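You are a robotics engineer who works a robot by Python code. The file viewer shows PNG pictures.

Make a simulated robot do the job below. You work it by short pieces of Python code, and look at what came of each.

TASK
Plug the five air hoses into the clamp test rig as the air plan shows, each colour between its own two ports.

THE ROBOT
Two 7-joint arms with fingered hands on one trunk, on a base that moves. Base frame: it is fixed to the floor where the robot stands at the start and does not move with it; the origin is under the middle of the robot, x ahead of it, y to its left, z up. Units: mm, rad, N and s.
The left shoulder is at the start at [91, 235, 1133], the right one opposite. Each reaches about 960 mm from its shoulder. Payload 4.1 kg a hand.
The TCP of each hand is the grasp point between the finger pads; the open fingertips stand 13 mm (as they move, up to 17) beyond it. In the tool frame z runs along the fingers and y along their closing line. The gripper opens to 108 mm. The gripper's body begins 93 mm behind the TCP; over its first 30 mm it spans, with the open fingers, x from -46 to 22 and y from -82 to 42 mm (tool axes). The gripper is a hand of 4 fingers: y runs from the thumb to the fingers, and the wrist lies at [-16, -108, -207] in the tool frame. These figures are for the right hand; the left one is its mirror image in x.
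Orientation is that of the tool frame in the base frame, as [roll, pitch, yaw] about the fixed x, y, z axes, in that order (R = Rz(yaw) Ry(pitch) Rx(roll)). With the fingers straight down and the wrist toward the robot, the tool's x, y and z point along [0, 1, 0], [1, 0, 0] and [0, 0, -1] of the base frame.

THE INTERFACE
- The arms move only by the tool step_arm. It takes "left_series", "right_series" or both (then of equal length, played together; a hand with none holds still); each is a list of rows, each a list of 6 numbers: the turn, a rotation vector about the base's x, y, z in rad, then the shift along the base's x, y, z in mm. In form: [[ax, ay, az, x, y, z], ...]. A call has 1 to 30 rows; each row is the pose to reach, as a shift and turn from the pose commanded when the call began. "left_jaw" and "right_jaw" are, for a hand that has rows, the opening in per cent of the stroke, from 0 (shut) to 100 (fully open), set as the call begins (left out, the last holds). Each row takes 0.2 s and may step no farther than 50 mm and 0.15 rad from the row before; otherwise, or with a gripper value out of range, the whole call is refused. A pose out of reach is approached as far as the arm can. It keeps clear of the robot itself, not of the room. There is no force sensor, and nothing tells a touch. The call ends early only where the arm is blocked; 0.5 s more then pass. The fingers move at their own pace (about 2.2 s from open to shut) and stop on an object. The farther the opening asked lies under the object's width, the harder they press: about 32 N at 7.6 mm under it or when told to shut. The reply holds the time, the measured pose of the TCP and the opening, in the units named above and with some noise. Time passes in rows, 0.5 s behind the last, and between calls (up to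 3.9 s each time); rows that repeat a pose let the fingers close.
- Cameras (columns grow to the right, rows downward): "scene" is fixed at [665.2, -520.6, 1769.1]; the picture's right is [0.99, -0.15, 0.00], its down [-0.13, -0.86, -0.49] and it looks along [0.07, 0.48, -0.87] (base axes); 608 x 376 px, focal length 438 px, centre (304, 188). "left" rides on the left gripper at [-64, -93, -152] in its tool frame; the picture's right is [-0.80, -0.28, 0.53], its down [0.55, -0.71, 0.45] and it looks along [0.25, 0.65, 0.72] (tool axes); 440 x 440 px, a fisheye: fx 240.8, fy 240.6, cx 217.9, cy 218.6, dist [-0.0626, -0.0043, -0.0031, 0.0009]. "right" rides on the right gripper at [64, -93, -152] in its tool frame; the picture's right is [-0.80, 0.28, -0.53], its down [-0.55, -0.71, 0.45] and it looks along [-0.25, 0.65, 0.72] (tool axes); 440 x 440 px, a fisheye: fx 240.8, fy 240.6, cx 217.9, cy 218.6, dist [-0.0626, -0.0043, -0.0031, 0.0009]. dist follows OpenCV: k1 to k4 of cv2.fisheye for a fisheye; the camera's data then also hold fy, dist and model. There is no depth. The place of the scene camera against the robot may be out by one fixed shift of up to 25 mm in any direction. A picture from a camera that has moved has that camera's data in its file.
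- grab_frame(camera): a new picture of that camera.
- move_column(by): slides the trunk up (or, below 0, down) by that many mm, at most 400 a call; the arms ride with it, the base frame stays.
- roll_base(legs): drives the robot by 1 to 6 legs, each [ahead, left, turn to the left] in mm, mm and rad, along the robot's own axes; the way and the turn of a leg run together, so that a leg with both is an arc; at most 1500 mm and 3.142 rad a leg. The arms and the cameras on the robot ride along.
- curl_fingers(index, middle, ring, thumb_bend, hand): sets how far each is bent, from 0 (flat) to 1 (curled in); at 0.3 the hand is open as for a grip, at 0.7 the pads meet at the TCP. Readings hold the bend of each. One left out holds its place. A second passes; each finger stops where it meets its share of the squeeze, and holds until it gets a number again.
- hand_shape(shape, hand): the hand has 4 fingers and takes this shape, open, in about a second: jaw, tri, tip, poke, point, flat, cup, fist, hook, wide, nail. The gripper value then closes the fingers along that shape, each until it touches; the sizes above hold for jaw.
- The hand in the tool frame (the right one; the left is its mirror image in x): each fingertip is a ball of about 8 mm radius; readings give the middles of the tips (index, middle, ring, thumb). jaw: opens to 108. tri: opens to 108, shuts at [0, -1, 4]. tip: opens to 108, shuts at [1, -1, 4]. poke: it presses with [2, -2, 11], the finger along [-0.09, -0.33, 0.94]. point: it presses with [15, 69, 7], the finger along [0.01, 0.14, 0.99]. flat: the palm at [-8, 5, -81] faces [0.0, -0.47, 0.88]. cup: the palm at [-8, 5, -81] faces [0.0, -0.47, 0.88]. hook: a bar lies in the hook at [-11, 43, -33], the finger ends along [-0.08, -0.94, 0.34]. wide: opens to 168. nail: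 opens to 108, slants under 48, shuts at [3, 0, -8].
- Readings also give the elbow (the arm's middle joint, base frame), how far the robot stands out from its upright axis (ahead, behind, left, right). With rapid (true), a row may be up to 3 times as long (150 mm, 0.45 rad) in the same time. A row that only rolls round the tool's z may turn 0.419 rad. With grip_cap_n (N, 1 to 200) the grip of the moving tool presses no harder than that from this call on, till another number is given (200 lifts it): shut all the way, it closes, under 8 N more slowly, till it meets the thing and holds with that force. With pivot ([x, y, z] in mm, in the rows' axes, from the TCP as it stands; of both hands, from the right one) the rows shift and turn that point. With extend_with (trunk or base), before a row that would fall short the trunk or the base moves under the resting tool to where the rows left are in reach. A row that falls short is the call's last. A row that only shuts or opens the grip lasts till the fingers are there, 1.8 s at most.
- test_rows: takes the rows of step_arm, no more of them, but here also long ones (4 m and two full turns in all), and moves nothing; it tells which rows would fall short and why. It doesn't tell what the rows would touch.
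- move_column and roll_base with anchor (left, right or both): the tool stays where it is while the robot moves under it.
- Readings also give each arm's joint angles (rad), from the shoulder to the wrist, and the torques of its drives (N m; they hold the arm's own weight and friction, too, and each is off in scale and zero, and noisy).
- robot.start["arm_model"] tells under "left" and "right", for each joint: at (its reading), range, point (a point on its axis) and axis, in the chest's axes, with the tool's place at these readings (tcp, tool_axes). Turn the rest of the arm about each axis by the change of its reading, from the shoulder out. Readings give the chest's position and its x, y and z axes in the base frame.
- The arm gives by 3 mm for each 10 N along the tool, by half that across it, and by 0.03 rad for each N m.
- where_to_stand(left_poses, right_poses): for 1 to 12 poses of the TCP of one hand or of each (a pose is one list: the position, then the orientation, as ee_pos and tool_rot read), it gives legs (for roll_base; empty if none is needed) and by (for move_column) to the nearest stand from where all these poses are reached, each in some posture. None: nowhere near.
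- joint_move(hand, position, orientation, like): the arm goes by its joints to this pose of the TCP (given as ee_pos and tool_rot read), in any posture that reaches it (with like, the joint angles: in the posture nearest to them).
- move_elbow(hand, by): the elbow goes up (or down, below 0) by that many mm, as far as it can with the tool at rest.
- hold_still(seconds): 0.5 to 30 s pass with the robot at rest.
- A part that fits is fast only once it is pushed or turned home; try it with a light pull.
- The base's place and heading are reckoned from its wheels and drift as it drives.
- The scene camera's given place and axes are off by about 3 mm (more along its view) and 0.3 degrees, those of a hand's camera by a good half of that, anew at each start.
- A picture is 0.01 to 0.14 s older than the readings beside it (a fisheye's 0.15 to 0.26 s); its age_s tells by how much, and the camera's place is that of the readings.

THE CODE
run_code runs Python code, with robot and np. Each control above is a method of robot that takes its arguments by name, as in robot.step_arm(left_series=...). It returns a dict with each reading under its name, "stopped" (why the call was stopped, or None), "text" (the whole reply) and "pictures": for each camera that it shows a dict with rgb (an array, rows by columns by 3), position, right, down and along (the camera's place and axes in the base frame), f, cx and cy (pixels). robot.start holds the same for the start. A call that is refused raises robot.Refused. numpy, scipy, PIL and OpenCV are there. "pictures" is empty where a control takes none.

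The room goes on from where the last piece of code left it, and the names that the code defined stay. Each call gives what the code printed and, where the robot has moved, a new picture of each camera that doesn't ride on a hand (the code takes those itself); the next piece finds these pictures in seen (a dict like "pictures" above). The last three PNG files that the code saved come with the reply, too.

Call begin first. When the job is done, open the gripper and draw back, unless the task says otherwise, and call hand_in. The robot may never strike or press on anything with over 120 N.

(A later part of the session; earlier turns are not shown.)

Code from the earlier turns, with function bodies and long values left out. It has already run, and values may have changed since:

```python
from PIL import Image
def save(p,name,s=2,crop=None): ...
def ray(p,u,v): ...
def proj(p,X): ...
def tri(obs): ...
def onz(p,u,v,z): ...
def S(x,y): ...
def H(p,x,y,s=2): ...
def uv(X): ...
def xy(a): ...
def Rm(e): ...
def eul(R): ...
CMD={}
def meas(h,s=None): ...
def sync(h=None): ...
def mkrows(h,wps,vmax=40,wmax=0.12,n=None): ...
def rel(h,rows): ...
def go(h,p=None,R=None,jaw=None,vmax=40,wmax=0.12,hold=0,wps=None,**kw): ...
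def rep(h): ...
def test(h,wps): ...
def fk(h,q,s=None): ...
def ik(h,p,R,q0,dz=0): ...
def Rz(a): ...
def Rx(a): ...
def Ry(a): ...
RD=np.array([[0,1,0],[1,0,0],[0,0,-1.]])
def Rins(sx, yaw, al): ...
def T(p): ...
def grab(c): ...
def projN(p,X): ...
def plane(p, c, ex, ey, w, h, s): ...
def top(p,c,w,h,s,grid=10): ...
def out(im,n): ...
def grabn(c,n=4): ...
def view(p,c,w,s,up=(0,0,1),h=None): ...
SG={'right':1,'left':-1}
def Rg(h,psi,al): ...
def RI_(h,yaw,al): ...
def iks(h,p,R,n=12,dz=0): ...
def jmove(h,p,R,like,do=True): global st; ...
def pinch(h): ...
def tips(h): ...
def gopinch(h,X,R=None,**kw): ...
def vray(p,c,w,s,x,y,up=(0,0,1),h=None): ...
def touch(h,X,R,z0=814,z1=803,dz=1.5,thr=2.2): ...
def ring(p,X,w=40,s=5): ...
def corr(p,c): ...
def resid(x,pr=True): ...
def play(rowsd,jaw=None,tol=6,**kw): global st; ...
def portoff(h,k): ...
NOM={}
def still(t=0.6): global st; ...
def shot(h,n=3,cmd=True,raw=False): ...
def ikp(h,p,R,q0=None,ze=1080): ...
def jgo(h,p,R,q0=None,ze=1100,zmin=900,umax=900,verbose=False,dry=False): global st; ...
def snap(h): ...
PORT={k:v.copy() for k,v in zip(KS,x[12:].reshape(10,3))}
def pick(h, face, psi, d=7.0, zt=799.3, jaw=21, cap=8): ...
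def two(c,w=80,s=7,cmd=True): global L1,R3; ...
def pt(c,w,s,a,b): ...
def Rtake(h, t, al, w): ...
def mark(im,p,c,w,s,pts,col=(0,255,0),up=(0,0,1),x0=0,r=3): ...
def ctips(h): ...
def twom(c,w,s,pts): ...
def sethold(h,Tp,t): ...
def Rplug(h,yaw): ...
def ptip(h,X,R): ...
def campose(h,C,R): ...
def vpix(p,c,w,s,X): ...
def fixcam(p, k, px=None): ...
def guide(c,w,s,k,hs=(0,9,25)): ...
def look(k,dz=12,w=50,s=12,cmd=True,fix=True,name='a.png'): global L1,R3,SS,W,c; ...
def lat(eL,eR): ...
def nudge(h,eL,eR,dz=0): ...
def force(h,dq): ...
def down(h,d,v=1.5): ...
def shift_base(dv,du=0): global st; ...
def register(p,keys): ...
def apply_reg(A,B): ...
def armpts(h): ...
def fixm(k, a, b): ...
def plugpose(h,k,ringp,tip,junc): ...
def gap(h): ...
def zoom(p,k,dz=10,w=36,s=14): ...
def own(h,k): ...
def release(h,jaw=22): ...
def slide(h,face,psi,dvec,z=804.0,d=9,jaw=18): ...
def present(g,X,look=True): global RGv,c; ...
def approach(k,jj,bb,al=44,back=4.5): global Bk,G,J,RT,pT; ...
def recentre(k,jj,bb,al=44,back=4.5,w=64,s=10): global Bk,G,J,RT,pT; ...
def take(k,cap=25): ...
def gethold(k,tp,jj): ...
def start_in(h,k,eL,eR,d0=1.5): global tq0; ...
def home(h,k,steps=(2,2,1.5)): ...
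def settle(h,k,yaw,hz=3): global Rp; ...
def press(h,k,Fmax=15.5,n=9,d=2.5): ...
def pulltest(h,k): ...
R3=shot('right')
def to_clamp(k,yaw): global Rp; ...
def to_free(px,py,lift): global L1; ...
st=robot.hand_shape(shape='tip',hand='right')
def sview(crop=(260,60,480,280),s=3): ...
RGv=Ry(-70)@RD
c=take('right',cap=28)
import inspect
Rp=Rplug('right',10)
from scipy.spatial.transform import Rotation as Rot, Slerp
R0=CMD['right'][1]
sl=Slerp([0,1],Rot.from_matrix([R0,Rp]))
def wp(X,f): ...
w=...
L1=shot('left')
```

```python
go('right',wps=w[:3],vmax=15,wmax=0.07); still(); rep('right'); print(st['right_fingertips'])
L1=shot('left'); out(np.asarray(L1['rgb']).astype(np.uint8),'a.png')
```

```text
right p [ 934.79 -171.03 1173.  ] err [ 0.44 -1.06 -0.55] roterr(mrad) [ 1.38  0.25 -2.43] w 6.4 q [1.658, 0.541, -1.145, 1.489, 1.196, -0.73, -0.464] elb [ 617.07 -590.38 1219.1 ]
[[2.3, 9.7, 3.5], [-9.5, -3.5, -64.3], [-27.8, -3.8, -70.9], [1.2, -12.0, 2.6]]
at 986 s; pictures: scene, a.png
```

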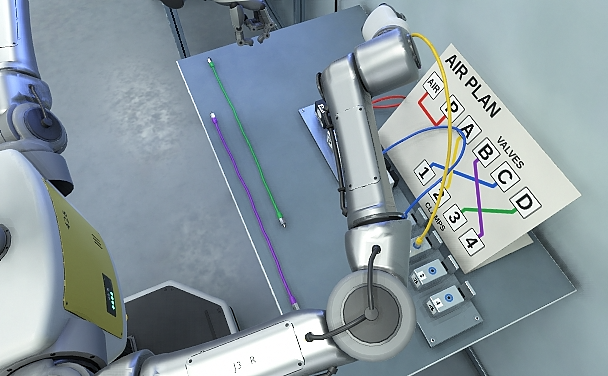

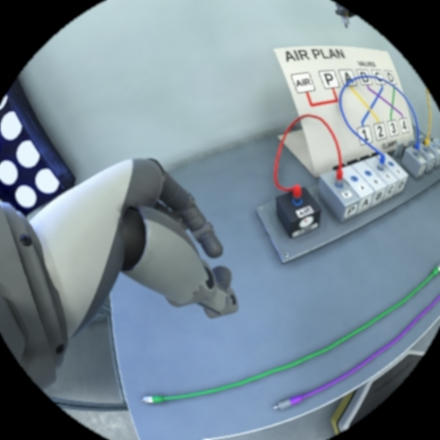

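```python
S1=T(robot.grab_frame(camera='scene')['pictures']['scene'])
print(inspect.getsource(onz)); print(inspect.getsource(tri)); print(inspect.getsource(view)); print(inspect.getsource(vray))
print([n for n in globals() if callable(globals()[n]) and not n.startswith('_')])
im=np.array(Image.fromarray(np.asarray(L1['rgb']).astype(np.uint8)).crop((260,40,440,220)).resize((900,900),Image.LANCZOS)); out(im,'a.png')
out(sview((340,20,520,260),4),'b.png')
```

```text
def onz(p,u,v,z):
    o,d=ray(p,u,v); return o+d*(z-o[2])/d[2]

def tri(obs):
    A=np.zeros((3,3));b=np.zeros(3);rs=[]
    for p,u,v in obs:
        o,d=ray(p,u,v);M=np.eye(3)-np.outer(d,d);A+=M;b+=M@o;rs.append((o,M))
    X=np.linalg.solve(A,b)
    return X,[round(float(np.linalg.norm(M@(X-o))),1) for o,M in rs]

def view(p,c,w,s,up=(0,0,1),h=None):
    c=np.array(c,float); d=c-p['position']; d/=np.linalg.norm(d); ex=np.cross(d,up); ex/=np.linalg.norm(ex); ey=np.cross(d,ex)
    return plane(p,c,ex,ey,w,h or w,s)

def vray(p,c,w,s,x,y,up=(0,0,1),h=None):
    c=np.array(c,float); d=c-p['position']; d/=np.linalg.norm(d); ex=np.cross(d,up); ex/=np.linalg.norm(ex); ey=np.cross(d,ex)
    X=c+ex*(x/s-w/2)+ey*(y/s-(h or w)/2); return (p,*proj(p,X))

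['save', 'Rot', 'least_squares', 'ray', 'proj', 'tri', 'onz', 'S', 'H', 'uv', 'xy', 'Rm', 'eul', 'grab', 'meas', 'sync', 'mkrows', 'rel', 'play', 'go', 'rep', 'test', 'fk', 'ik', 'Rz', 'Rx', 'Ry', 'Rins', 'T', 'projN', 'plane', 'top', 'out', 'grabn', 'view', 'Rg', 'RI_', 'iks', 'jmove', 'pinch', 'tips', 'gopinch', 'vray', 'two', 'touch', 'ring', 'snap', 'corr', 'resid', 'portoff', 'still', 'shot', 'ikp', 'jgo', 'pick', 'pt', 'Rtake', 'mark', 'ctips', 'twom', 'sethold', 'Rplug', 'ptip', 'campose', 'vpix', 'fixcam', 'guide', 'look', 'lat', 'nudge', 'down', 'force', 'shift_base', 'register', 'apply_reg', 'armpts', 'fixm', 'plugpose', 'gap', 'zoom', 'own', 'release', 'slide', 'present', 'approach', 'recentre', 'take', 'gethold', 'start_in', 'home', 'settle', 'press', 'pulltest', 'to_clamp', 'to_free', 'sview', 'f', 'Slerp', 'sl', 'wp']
at 986 s; pictures: a.png, b.png
```

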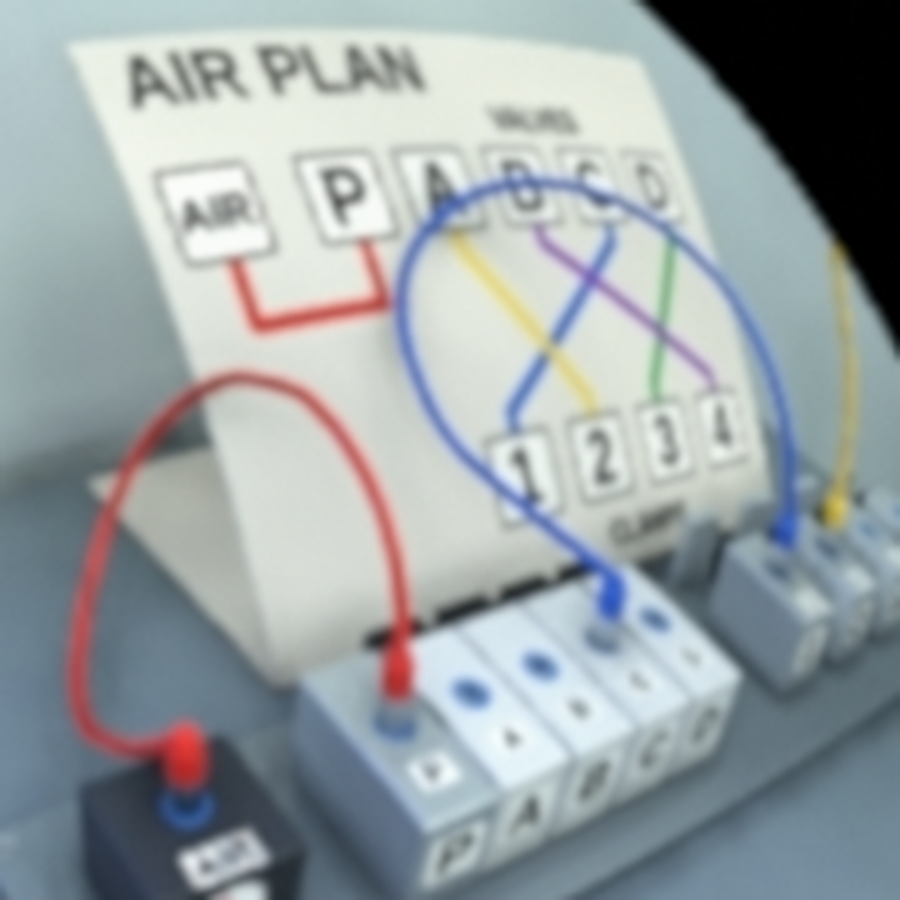

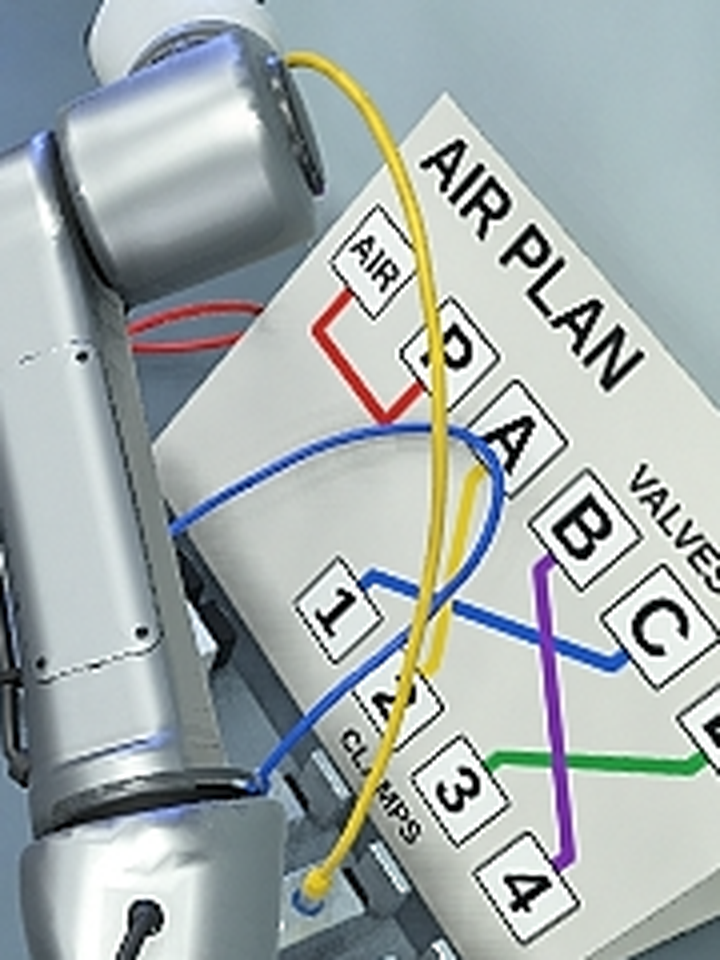

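```python
go('right',wps=w[3:5],vmax=12); still(); rep('right'); print(st['right_fingertips'])
L1=shot('left'); out(np.array(Image.fromarray(np.asarray(L1['rgb']).astype(np.uint8)).crop((240,0,440,240)).resize((800,960),Image.LANCZOS)),'a.png')
```

```text
right p [ 875.54 -150.45 1004.6 ] err [-1.33 -1.32 -0.44] roterr(mrad) [ 2.02  0.25 -2.66] w 6.4 q [1.332, 0.468, -1.199, 1.705, 0.654, -0.735, -0.178] elb [ 615.66 -598.08 1087.8 ]
[[2.3, 9.7, 3.5], [-9.5, -3.5, -64.3], [-27.8, -3.8, -70.9], [1.2, -12.0, 2.6]]
at 990 s; pictures: scene, a.png
```

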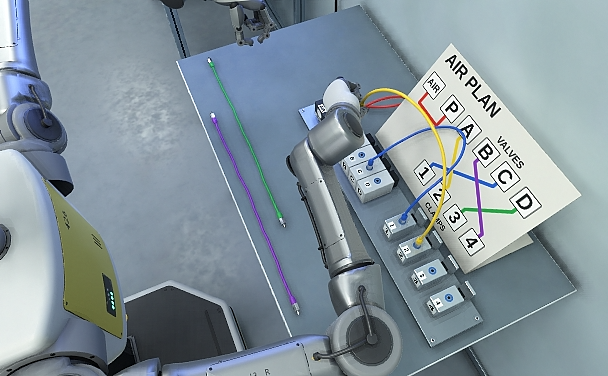

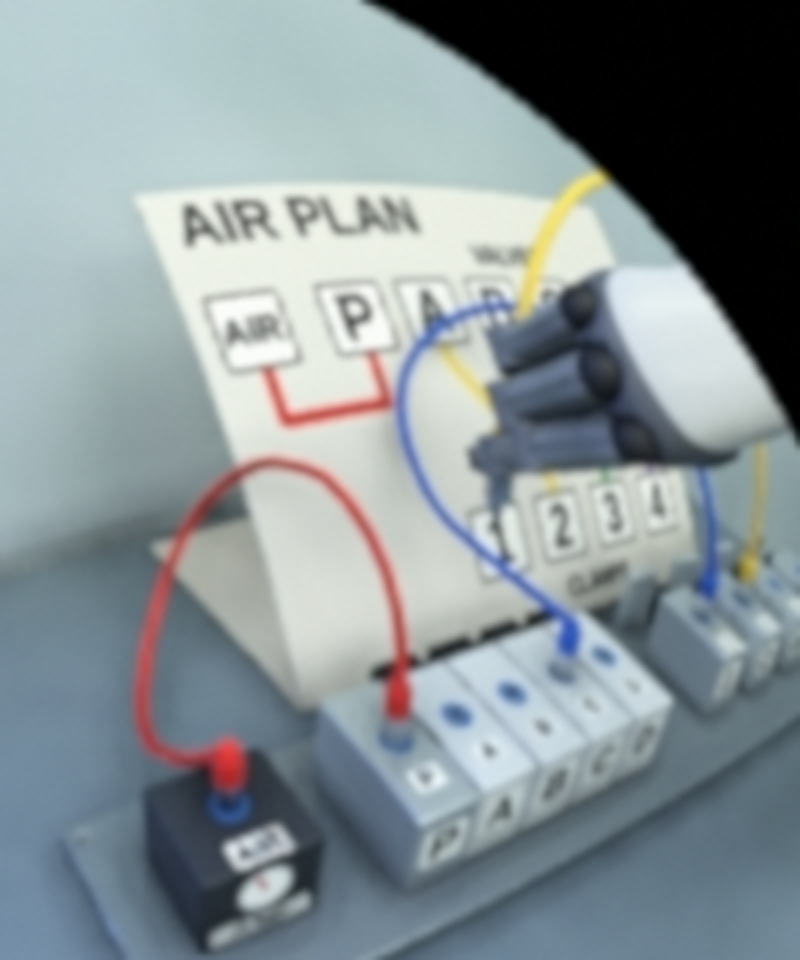

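```python
k='A'
print(NOM)
for yaw in (33,25,18):
    Ro=RI_('left',yaw,22); po=campose('left',PORT[k]+[-140,200,100],Ro)
    cam=PORT[k]+[-140,200,100]; d=(PORT[k]-cam); d/=np.linalg.norm(d)
    al=Ro@np.array([0.25,0.65,0.72])
    print(yaw,po,np.degrees(np.arccos(d@al/np.linalg.norm(al))), Ro[:,2], Ro[:,1])
    print(jgo('left',po+[-110,20,30],Ro,q0=[.6,1.2,-.7,1.9,.6,-.4,-.5],dry=True))
print(st['left_joint angles'])
```

```text
{'left': (array([ -64.53,  -92.5 , -153.26]), array([[-0.8 ,  0.55,  0.25],
       [-0.28, -0.71,  0.65],
       [ 0.53,  0.45,  0.72]])), 'right': (array([  65.43,  -92.67, -151.01]), array([[-0.8 , -0.55, -0.25],
       [ 0.28, -0.71,  0.65],
       [-0.53,  0.45,  0.72]]))}
33 [927.34  63.82 963.92] 50.289729586225306 [ 0.78  0.5  -0.37] [ 0.54 -0.84  0.  ]
ik [ 0.52  1.45 -0.81  2.19 -0.03 -0.75  0.23] 0.0 0.32 path [735.99  83.82 963.78] [ 817.34  151.51 1003.32]
[ 0.52  1.45 -0.81  2.19 -0.03 -0.75  0.23]
25 [927.3   37.28 963.92] 43.303284006204365 [ 0.84  0.39 -0.37] [ 0.42 -0.91  0.  ]
ik [ 0.51  1.45 -0.8   2.19 -0.02 -0.61  0.18] 0.0 0.33 path [735.99  57.28 969.8 ] [ 817.54  145.04 1003.32]
[ 0.51  1.45 -0.8   2.19 -0.02 -0.61  0.18]
18 [924.23  14.25 963.92] 37.42777250804474 [ 0.88  0.29 -0.37] [ 0.31 -0.95  0.  ]
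ik [ 0.51  1.46 -0.8   2.18 -0.01 -0.48  0.13] 0.0 0.33 path [735.99  34.25 974.96] [ 815.91  140.74 1003.32]
[ 0.51  1.46 -0.8   2.18 -0.01 -0.48  0.13]
[0.565, 1.794, -0.597, 2.077, 1.628, -0.703, 0.735]
at 990 s; pictures: none, as the robot has not moved
```

```python
Ro=RI_('left',27,22); po=campose('left',PORT[k]+[-140,200,100],Ro)
jgo('left',po+[-110,20,30],Ro,q0=[.6,1.2,-.7,1.9,.6,-.4,-.5])
go('left',po,Ro,vmax=20); rep('left'); armpts('left')
go('right',ptip('right',PORT[k]+[0,0,40],Rp),vmax=10)
go('right',ptip('right',PORT[k]+[0,0,16],Rp),vmax=5); still()
look(k,dz=18,w=60,s=10,fix=False); out(np.hstack([np.asarray(L1['rgb']),np.asarray(R3['rgb'])]).astype(np.uint8),'b.png')
```

```text
left p [928.14  42.61 965.3 ] err [ 0.49 -1.29  1.38] roterr(mrad) [-2.95  2.79 -0.09] w 9.2 q [0.738, 1.213, -0.935, 1.873, 0.07, -0.588, 0.045] elb [ 436.82  254.94 1056.4 ]
left elbow [ 437.79  258.84 1054.74] wrist [ 708.84   56.25 1060.19] [ 760.17   45.19 1043.81] cam [737.51  50.84 961.49]
at 999 s; pictures: scene, a.png, b.png
```

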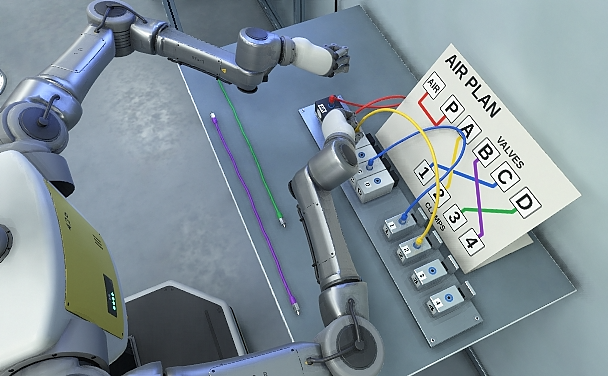

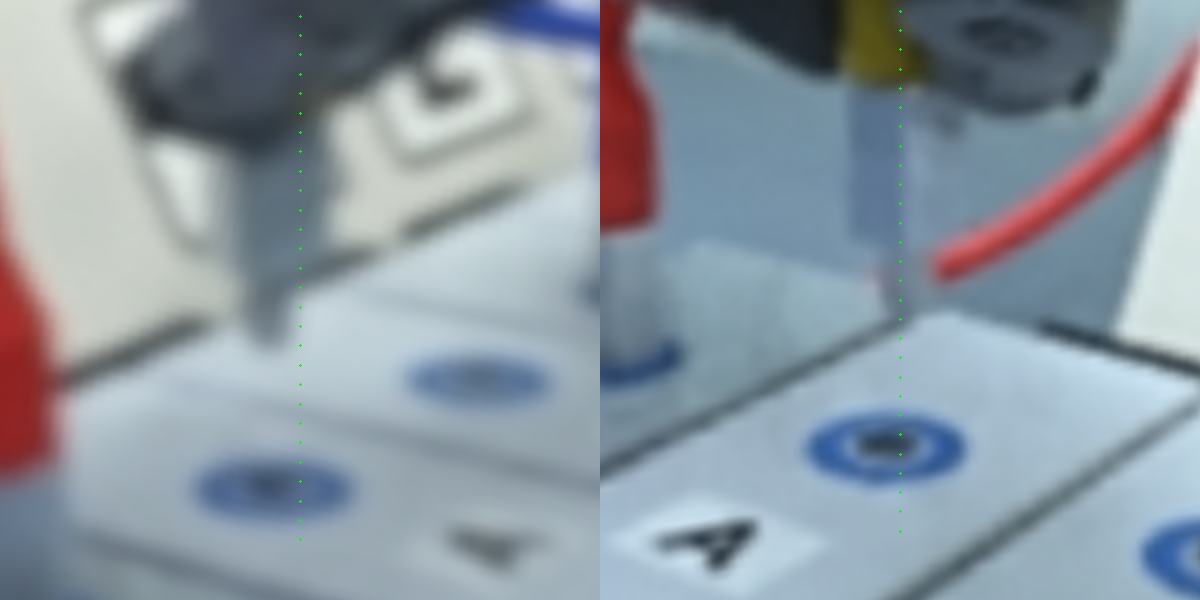

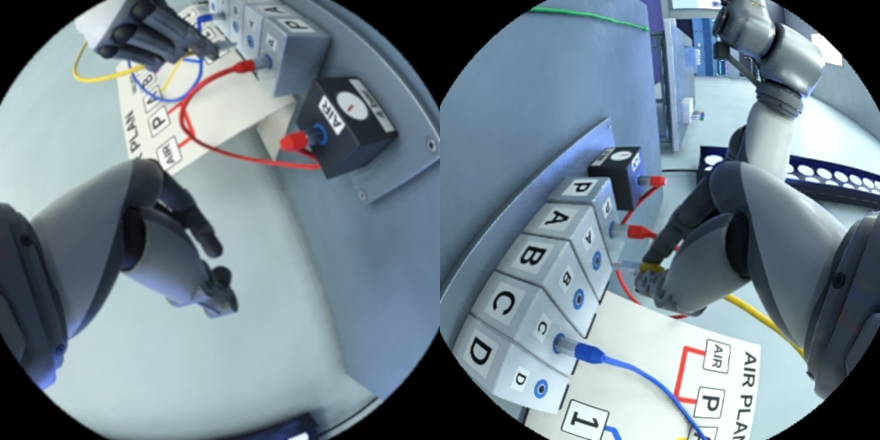

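```python
plugpose('right',k,((274,489),(886,447)),((267,335),(903,305)),((286,100),(908,72)))
settle('right',k,10)
```

```text
cam shift [-1.7  -2.21  2.03]
cam shift [ 0.32 -1.56 -1.4 ]
[ 1.51 -1.14 15.8 ] [0.2, 0.2]
[ 0.22 -2.58 40.22] [0.0, 0.0]
len 24.49911238639307
axis [ 0.05  0.06 -1.  ]
hold (array([24.51, -4.2 , 22.95]), array([ 0.73, -0.03,  0.68])) alpha 43.00627733965575
at 1002 s; pictures: scene, a.png
```

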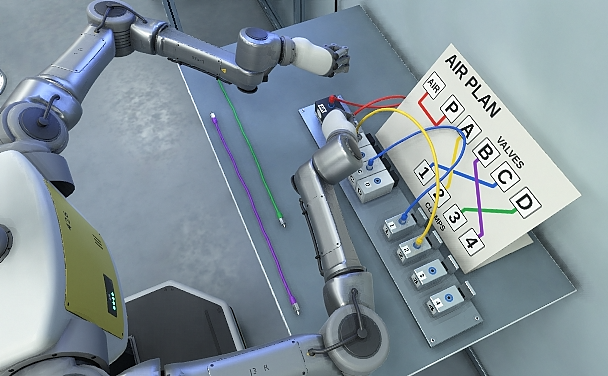

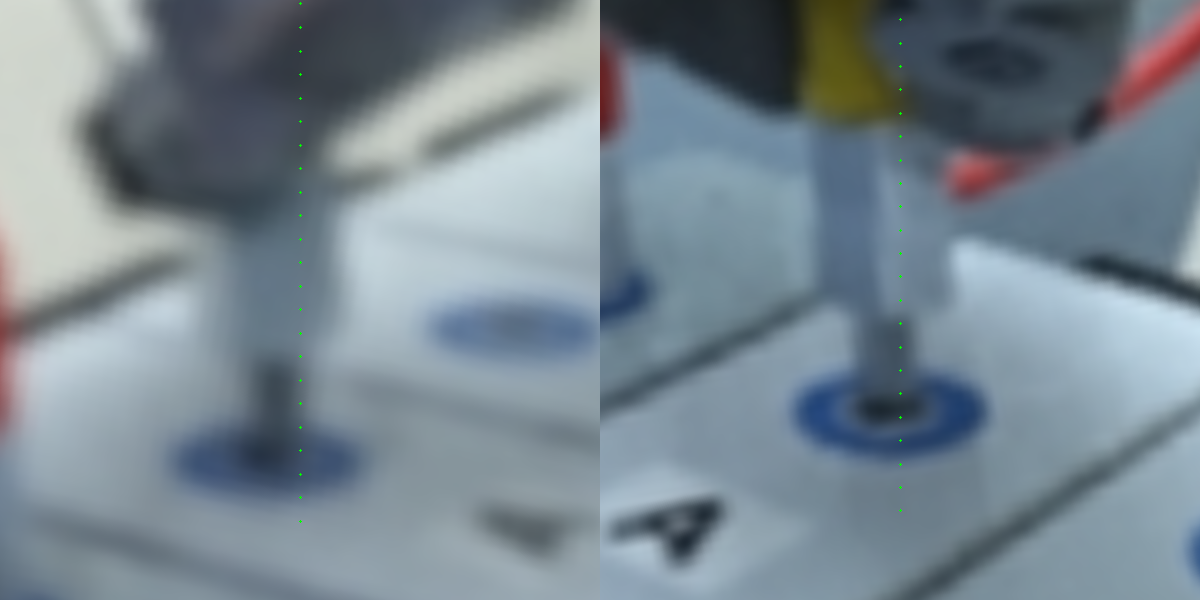

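```python
start_in('right',k,0.25,-0.25)
```

```text
err [0.67 0.44 0.62] dtq [-2.63  0.73 -1.42 -1.01  0.4  -0.59  0.  ] F [ 0.88 -0.82 -3.64] tips [  2.3   9.7   3.5   1.2 -12.    2.6]
err [-1.01  1.12  2.42] dtq [-5.1   0.24 -3.39 -1.06  0.75 -0.77  0.15] F [ 0.49 -0.4  -7.28] tips [  2.3   9.7   3.5   1.2 -12.    2.6]
at 1007 s; pictures: scene, a.png
```

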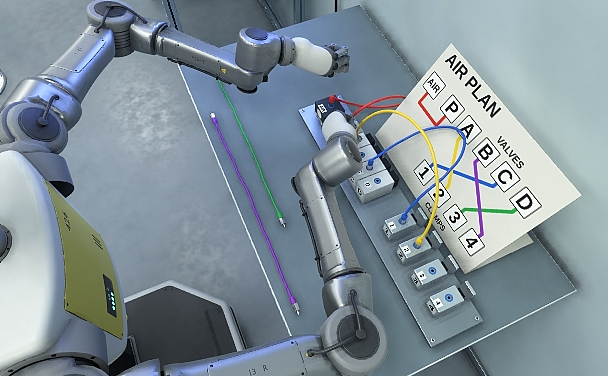

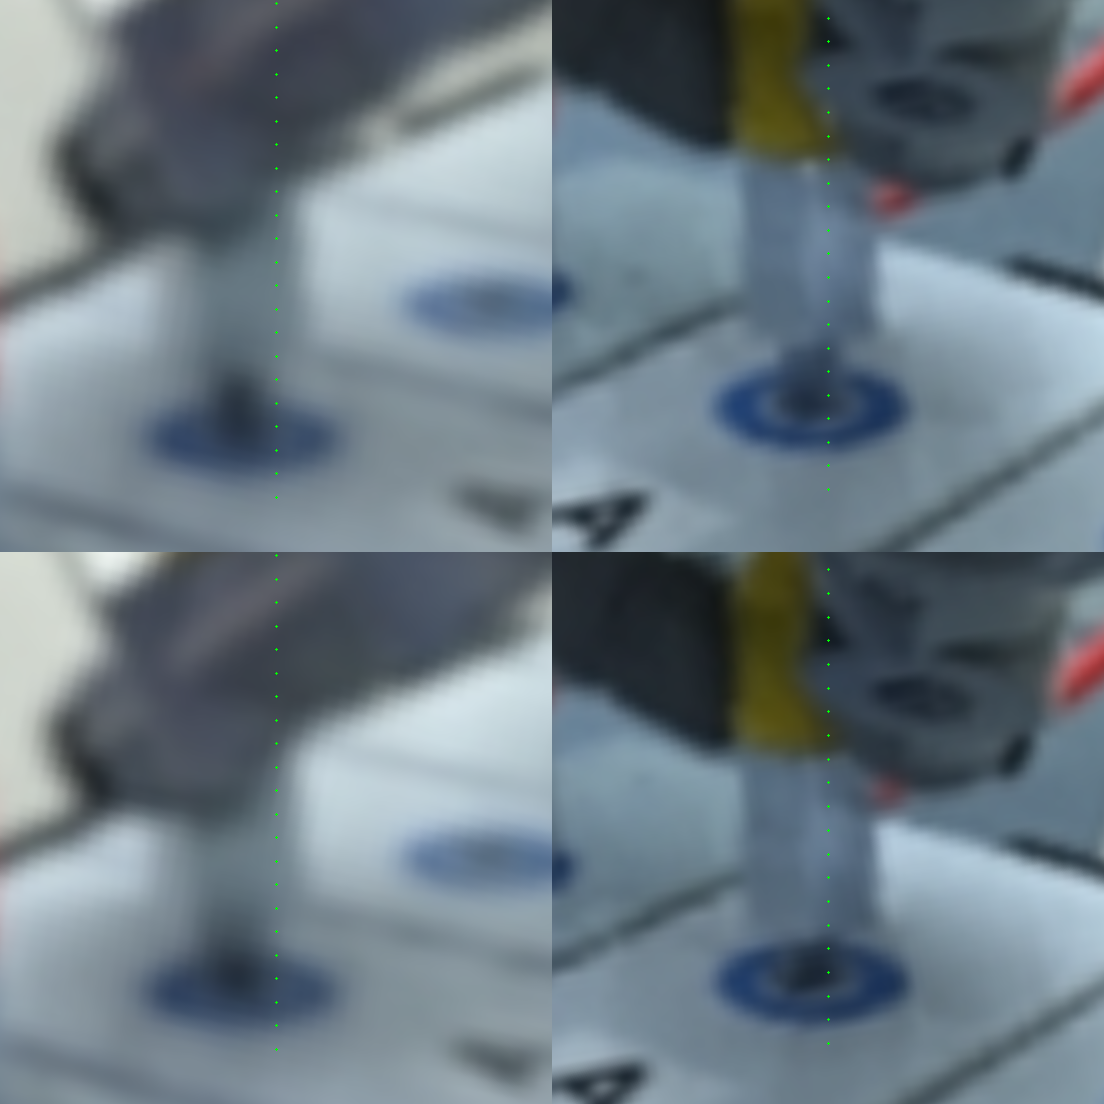

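```python
a=press('right',k,Fmax=16); out(a,'a.png')
```

```text
err [0.96 1.09 3.72] dtq [-6.43 -0.75 -4.71 -1.58  1.04 -0.97  0.28] F [  2.25   1.86 -10.7 ] tips [  2.3   9.7   3.5   1.2 -12.    2.6]
err [-0.7   0.72  6.02] dtq [-8.26 -1.01 -6.2  -1.02  1.37 -1.15  0.36] F [ -0.23   0.68 -12.51] tips [  2.3   9.7   3.5   1.2 -12.    2.6]
err [-0.    0.63  4.42] dtq [-6.76 -1.2  -4.55 -1.42  1.09 -0.87  0.29] F [  2.12   2.44 -11.  ] tips [  2.3   9.7   3.5   1.2 -12.    2.6]
err [-0.03  0.53  6.52] dtq [-8.79 -1.88 -6.56 -1.04  1.5  -1.12  0.36] F [  0.44   2.27 -13.9 ] tips [  2.3   9.7   3.5   1.2 -12.    2.6]
err [-0.25  1.22  9.02] dtq [-11.44  -2.03  -8.03  -1.34   1.91  -1.31   0.55] F [  0.21   2.33 -17.36] tips [  0.9   8.3   4.6   1.2 -12.    2.6]
at 1015 s; pictures: scene, a.png
```

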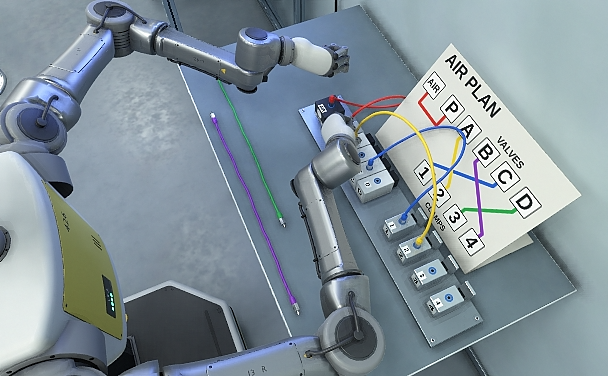

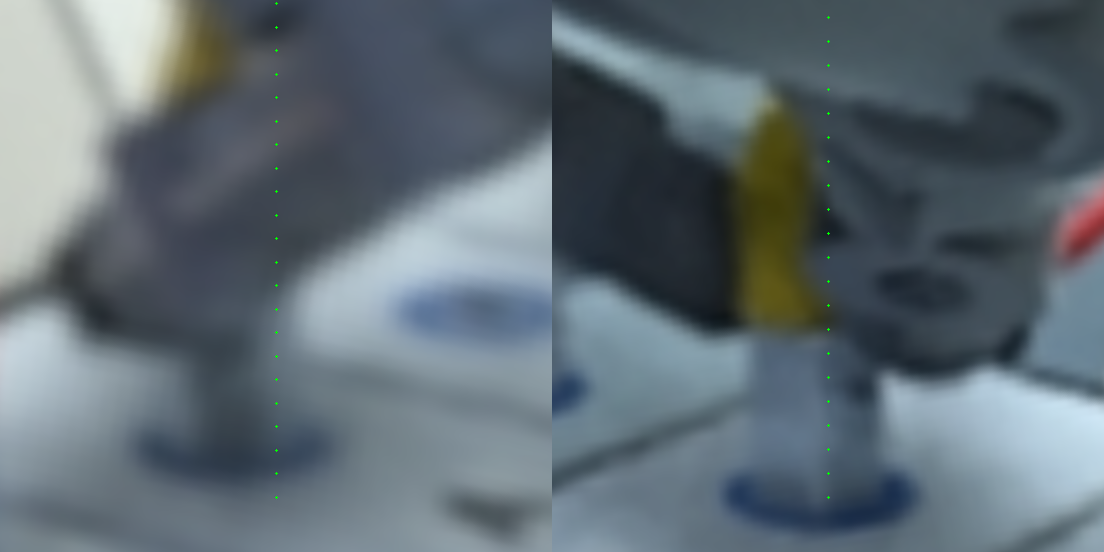

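```python
b=pulltest('right',k); out(b,'a.png')
```

```text
err [-0.04  0.12 -0.2 ] dtq [-1.96 -0.3  -1.34 -0.88  0.2  -0.39 -0.03] F [ 2.13  1.42 -3.79] tips [  2.4   9.3   4.2   1.2 -12.    2.6]
err [ 0.4   0.21 -2.2 ] dtq [ 1.9   0.17  1.75 -0.65 -0.39  0.15 -0.27] F [3.02 1.55 1.81] tips [  2.4   9.3   4.2   1.2 -12.    2.6]
at 1019 s; pictures: scene, a.png
```

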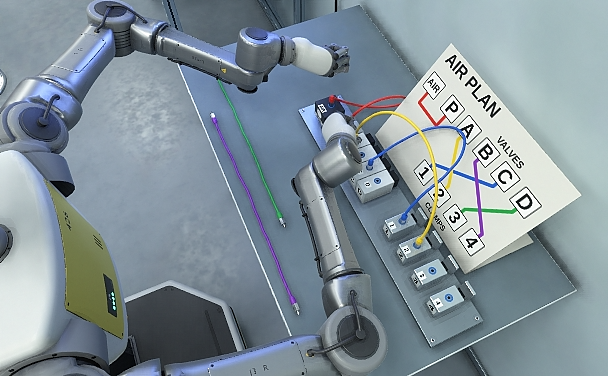

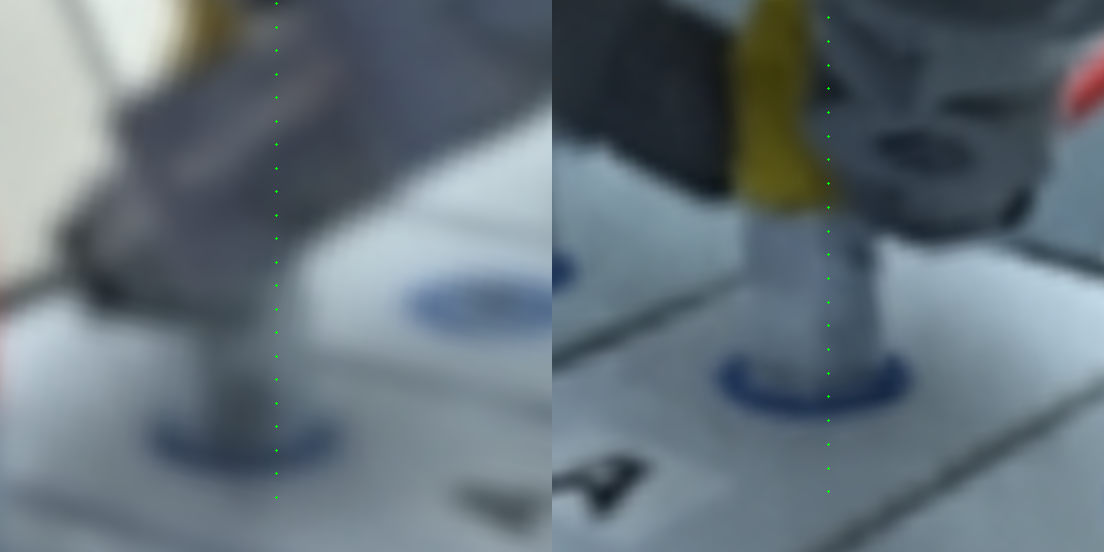

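```python
down('right',7,v=2); release('right')
go('right',CMD['right'][0]+[-70,0,60],vmax=20); still()
L1=shot('left');R3=shot('right')
out(np.hstack([view(L1,PORT[k]+[0,0,18],90,6),view(R3,PORT[k]+[0,0,18],90,6)]),'a.png')
go('left',CMD['left'][0]+[-150,30,40],vmax=25); still(); out(sview(),'b.png')
```

```text
err [0.08 0.19 3.8 ] dtq [-5.98 -0.95 -3.93 -0.97  1.04 -0.78  0.21] F [ 0.77  1.33 -9.2 ] tips [  0.6   8.8   3.5   1.2 -12.    2.6]
err [0.25 0.04 0.9 ] dtq [-2.78 -0.27 -1.86 -1.6   0.33 -0.5   0.01] F [ 3.95  2.46 -5.73] tips [  0.6   8.8   3.5   1.2 -12.    2.6]
at 1033 s; pictures: scene, a.png, b.png
```

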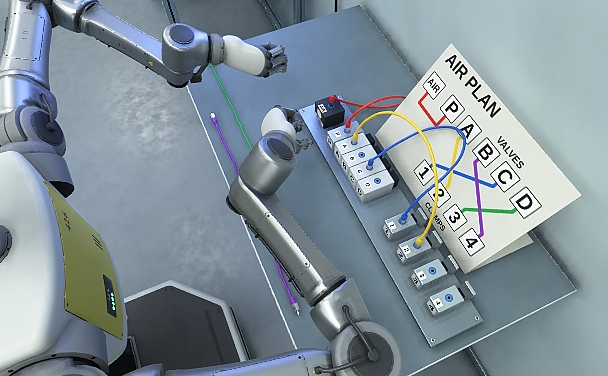

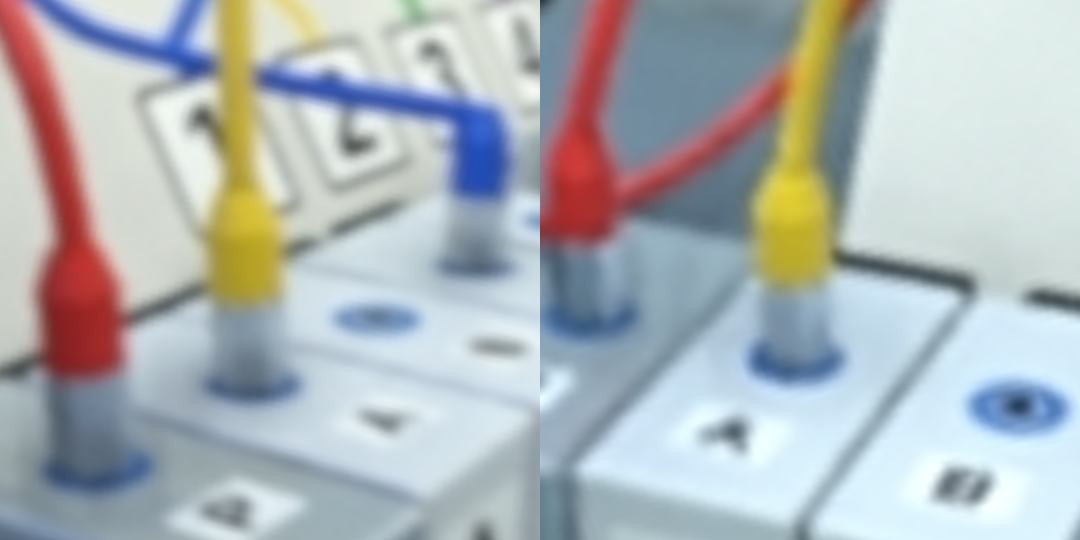

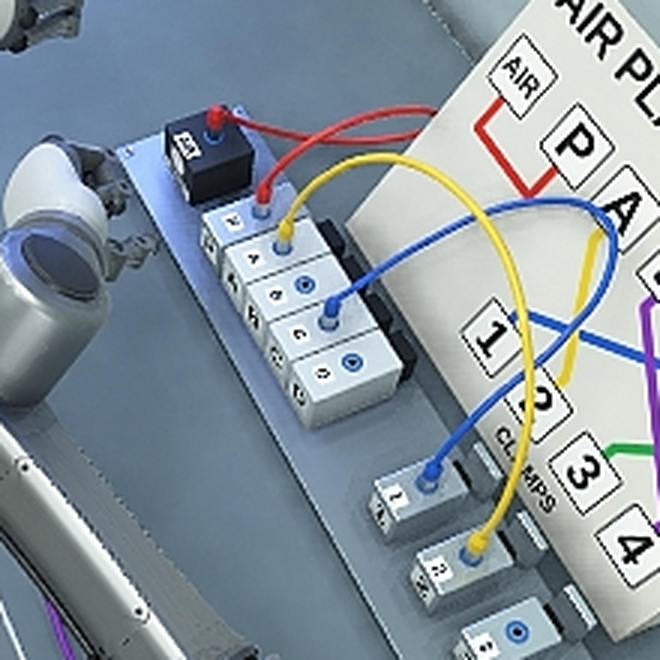

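```python
S1=T(robot.grab_frame(camera='scene')['pictures']['scene'])
print(onz(S1,283,224,805), onz(S1,209,60,805), onz(S1,297,311,805), onz(S1,213,116,805))
print(st['chest'] if 'chest' in st else [kk for kk in st.keys()])
for p in ([620,-300,960],[620,-300,875],[641,-250,799],[585,-450,799],[570,-500,875]):
    print(p); jgo('right',p,RD,q0=[.7,1.2,-.7,2.2,.8,-1.3,1.2],dry=True)
print(robot.start['arm_model']['right'])
```

```text
[ 635.06 -255.94  805.  ] [640.34 335.91 805.  ] [ 582.74 -460.28  805.  ] [584.25 127.1  805.  ]
['stopped', 'text', 'clock', 'left_ee_pos', 'left_tool_rot', 'left_grip_width', 'left_shape', 'left_bend', 'left_fingertips', 'left_joint angles', 'left_joint torques', 'left_elbow', 'right_ee_pos', 'right_tool_rot', 'right_grip_width', 'right_shape', 'right_bend', 'right_fingertips', 'right_joint angles', 'right_joint torques', 'right_elbow', 'trunk travel left (down, up)', 'robot x, y, heading', 'stands out', 'chest position', 'chest axes', 'pictures']
[620, -300, 960]
ik [ 1.47  0.64 -1.33  2.49  0.95 -1.85  2.06] 0.0 0.02 path [ 620.01 -300.    954.6 ] [ 729.24 -152.77  987.92]
[620, -300, 875]
ik [ 1.42  0.61 -1.6   2.44  0.71 -1.73  2.13] 0.0 0.07 path [ 620.01 -300.    875.  ] [ 729.24 -152.77  987.92]
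[641, -250, 799]
ik [ 1.43  0.44 -1.77  2.2   0.63 -1.58  2.2 ] 0.0 0.31 path [ 640.39 -250.    799.  ] [ 729.24 -152.77  987.92]
[585, -450, 799]
ik [ 0.24  0.47 -0.81  2.51 -0.03 -1.91  0.95] 0.1 0.0 path [ 585.05 -449.98  798.96] [ 729.24 -152.77  987.92]
[570, -500, 875]
ik [ 0.2  -0.4  -0.19  2.51 -0.58 -2.01 -0.25] 20.9 0.0 path [ 581.09 -495.38  864.1 ] [ 729.24 -136.82 1066.77]
{'at': [1.28491, 1.27723, -0.55693, 1.74655, -1.80903, 1.67115, -2.46179], 'range': [[-1.15192, 2.96706], [-0.40143, 2.56563], [-2.56563, 2.56563], [0.03491, 2.51327], [-2.86234, 2.86234], [-2.00713, 2.00713], [-3.00197, 3.00197]], 'point': [[65.2, -165.1, 0.7], [86.0, -234.1, 15.7], [147.6, -330.4, 26.8], [312.1, -539.8, 71.0], [390.8, -497.0, 135.2], [482.5, -305.8, 233.6], [515.9, -305.8, 189.9]], 'axis': [[-0.0013, -0.9552, 0.296], [-0.2781, -0.2839, -0.9176], [0.5363, -0.8385, 0.0969], [-0.5295, -0.2448, 0.8122], [0.5533, 0.6261, 0.5494], [-0.4998, 0.7772, -0.3822], [0.6076, 0.0001, -0.7943]], 'slides': [False, False, False, False, False, False, False], 'tcp': [592.2, -289.6, 27.4], 'tool_axes': [[-0.0007, 1.0, -0.0004], [1.0, 0.0007, 0.0072], [0.0072, -0.0003, -1.0]]}
at 1033 s; pictures: none, as the robot has not moved
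```

```python
go('left',[740,100,1040],vmax=25)
st_=robot.hand_shape(shape='nail',hand='right');go('right',jaw=20,hold=4,grip_cap_n=8)
jgo('right',[650,-295,930],RD,q0=[.7,1.2,-.7,2.2,.8,-1.3,1.2],verbose=True); go('right',[635,-303,872]); still(); rep('right')
R3=shot('right'); out(top(R3,[635,-240,805.5],140,120,6),'a.png')
```

```text
ik [ 1.43  0.63 -1.4   2.39  0.85 -1.77  1.99] 0.0 0.12 path [ 650.01 -295.    929.58] [ 729.06 -152.89  988.02]
right p [ 636.45 -303.11  873.4 ] err [ 1.45 -0.11  1.4 ] roterr(mrad) [-0.    2.59  2.68] w 21.8 q [1.419, 0.627, -1.583, 2.416, 0.719, -1.702, 2.093] elb [ 609.39 -646.15 1122.2 ]
at 1042 s; pictures: scene, a.png
```

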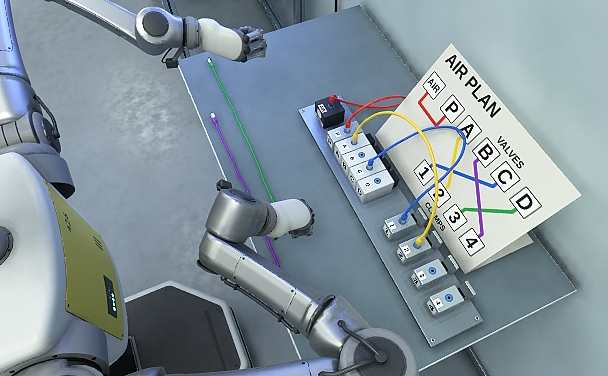

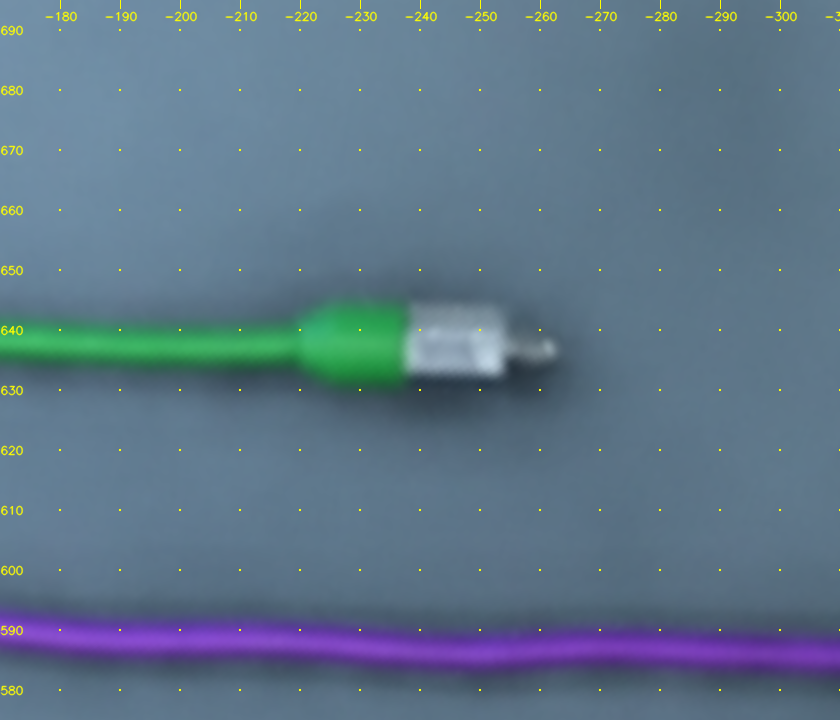

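```python
pick('right',(637.2,-253.8),-91,d=7,zt=799.4,jaw=20)
R3=shot('right'); X=CMD['right'][0]; out(view(R3,X+[0,0,3],80,8),'a.png')
```

```text
right p [ 636.48 -249.47  800.3 ] err [-0.8  -0.26  0.9 ] roterr(mrad) [-0.07 -4.59  3.13] w 22.2 q [1.339, 0.429, -1.686, 2.217, 0.593, -1.688, 2.145] elb [ 614.07 -589.23 1065.  ]
dtorque [-0.69 -0.27 -0.42  0.64  0.3   0.13  0.06] [[ 654.78 -247.43  808.18]
 [ 617.44 -249.29  809.41]]
7.7 [[3.1, 11.5, -8.0], [-8.6, -4.0, -58.6], [-26.8, -6.8, -65.6], [2.4, -10.7, -9.5]]
4.8 [[2.7, 10.4, -7.9], [-9.1, -2.6, -63.3], [-27.4, -4.3, -71.3], [1.5, -10.3, -9.3]]
at 1050 s; pictures: scene, a.png
```

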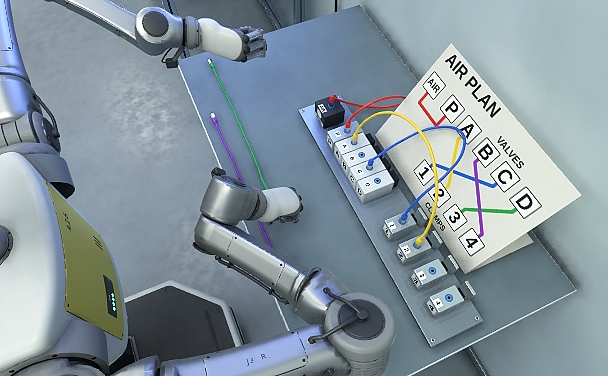

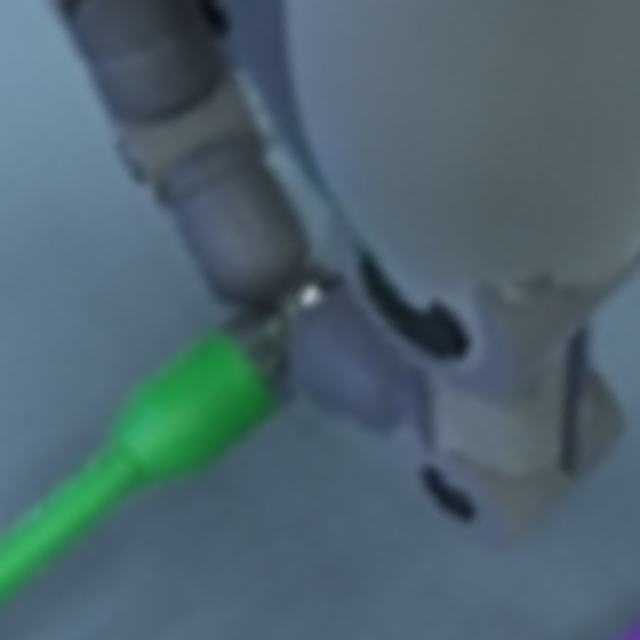

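```python
st_=robot.hand_shape(shape='tip',hand='left');go('left',jaw=27,hold=4,grip_cap_n=20)
RT=Ry(20)@Rg('left',-90,45)
jgo('left',np.array([770,-505,950.])+[0,120,40],RT,q0=[1.1,.9,-1,2,1.2,-1,1.7],dry=True)
print(test('right',[((CMD['right'][0]+np.array([770,-505,950.]))/2,Ry(-25)@RD),([770,-505,950],Ry(-70)@RD)]))
```

```text
ik [ 1.27  0.75 -1.11  2.01  1.09 -1.03  1.98] 0.0 0.5 path [ 734.68 -385.    980.93] [ 847.17  113.35 1042.21]
every row is in reach
right fingertips at the last pose, as now bent (base frame): [[872.0, -279.0, 962.0], [822.0, -305.0, 970.0], [819.0, -325.0, 971.0], [865.0, -282.0, 944.0]]
at 1054 s; pictures: scene
```

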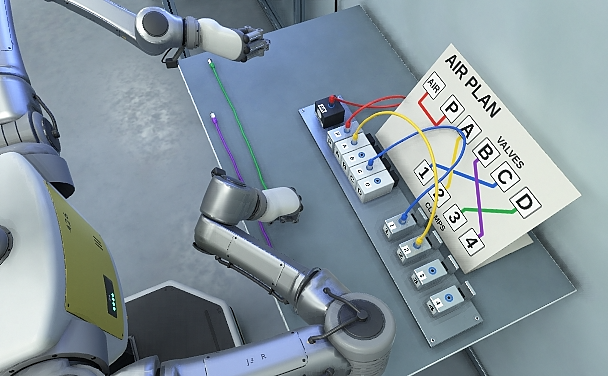

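```python
def present2(g,X,mid):
    global RGv,c
    k='left' if g=='right' else 'right'; s=SG[g]
    RGv=Ry(-70)@RD; X=np.array(X,float); p0=CMD[g][0]
    go(g,wps=[((p0+X)/2,Ry(-25)@RD),(X,RGv)],vmax=15,wmax=0.08); rep(g); armpts(g); print(st[g+'_fingertips'])
    RT=Ry(20)@Rg(k,-90*s,45)
    jgo(k,mid,RT,q0=[1.1,.9,-1,2,1.2,-1,1.7],verbose=True,umax=810)
    tx=test(k,[(X+[0,120*s,40],RT)]); assert tx.startswith('every'),tx
    go(k,X+[0,120*s,40],RT,vmax=25); still(); rep(k)
    c=X+[0,15*s,-2]; out(two(c,80,8),'a.png')
jgo('left',[720,-80,1040],RT,q0=[1.1,.9,-1,2,1.2,-1,1.7],dry=True)
present2('right',[770,-505,950],[720,-80,1040])
```

```text
ik [ 0.72  1.34 -0.39  2.18  1.67 -1.14  1.37] 0.0 0.33 path [ 720.    -80.   1021.99] [ 780.22  134.55 1057.72]
right p [ 769.98 -506.38  951.  ] err [-0.02 -1.38  1.  ] roterr(mrad) [-1.    1.14 -1.32] w 3.4 q [1.21, 1.037, -1.998, 2.107, -0.866, -1.735, 2.251] elb [ 517.23 -805.21 1097.4 ]
right elbow [ 514.54 -803.68 1100.29] wrist [ 533.7  -522.13  922.96] [ 586.22 -522.02  939.29] cam [ 596.4  -439.57  914.57]
[[2.7, 10.4, -7.9], [-9.1, -2.6, -63.3], [-27.4, -4.3, -71.3], [2.7, -10.1, -8.3]]
ik [ 0.72  1.33 -0.38  2.18  1.67 -1.14  1.36] 0.0 0.33 path [ 720.    -80.   1022.35] [ 779.22  136.37 1060.57]
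left p [ 769.65 -383.32  990.5 ] err [-0.35  1.68  0.5 ] roterr(mrad) [0.4  4.28 1.66] w 28.0 q [1.098, 0.637, -0.857, 2.026, 1.037, -1.267, 1.869] elb [ 590.9    71.49 1026.2 ]
at 1067 s; pictures: scene, a.png
```

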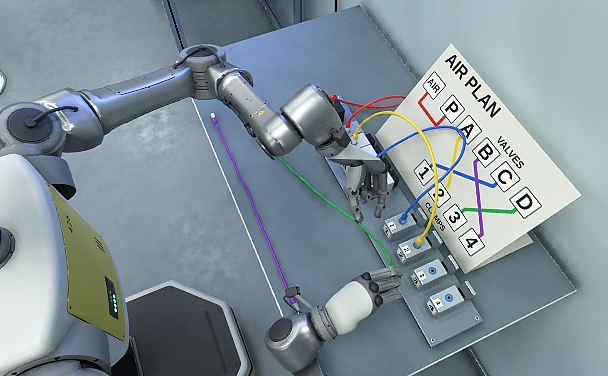

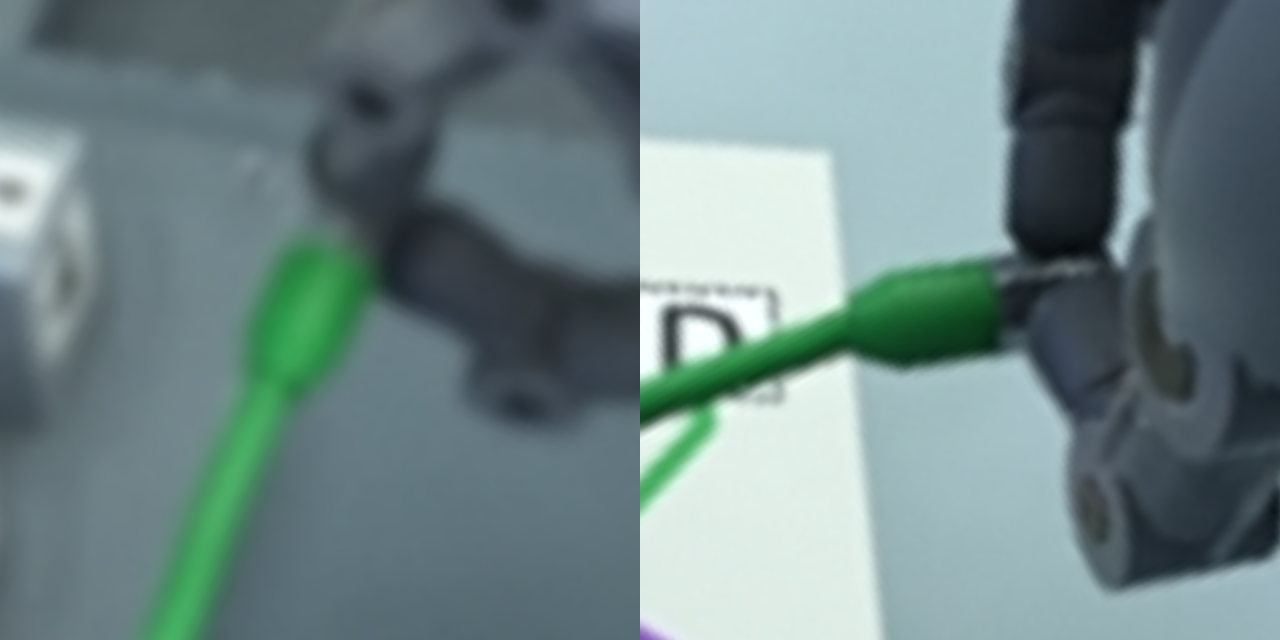

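```python
approach('left',((324,274),(995,303)),((279,385),(850,328)),al=40,back=5)
```

```text
[ 770.7  -494.99  950.64] [0.2, 0.2]
[ 772.98 -477.76  947.63] [1.3, 1.3]
t [-0.13 -0.98  0.17] 17.629969235634572
left p [ 772.63 -487.09  951.  ] err [-1.22  0.58  0.1 ] roterr(mrad) [-1.7   0.05 -2.27] w 28.0 q [1.103, 0.41, -0.923, 1.78, 1.016, -1.093, 1.686] elb [601.36 -10.9  996.1 ]
at 1071 s; pictures: scene, a.png
```

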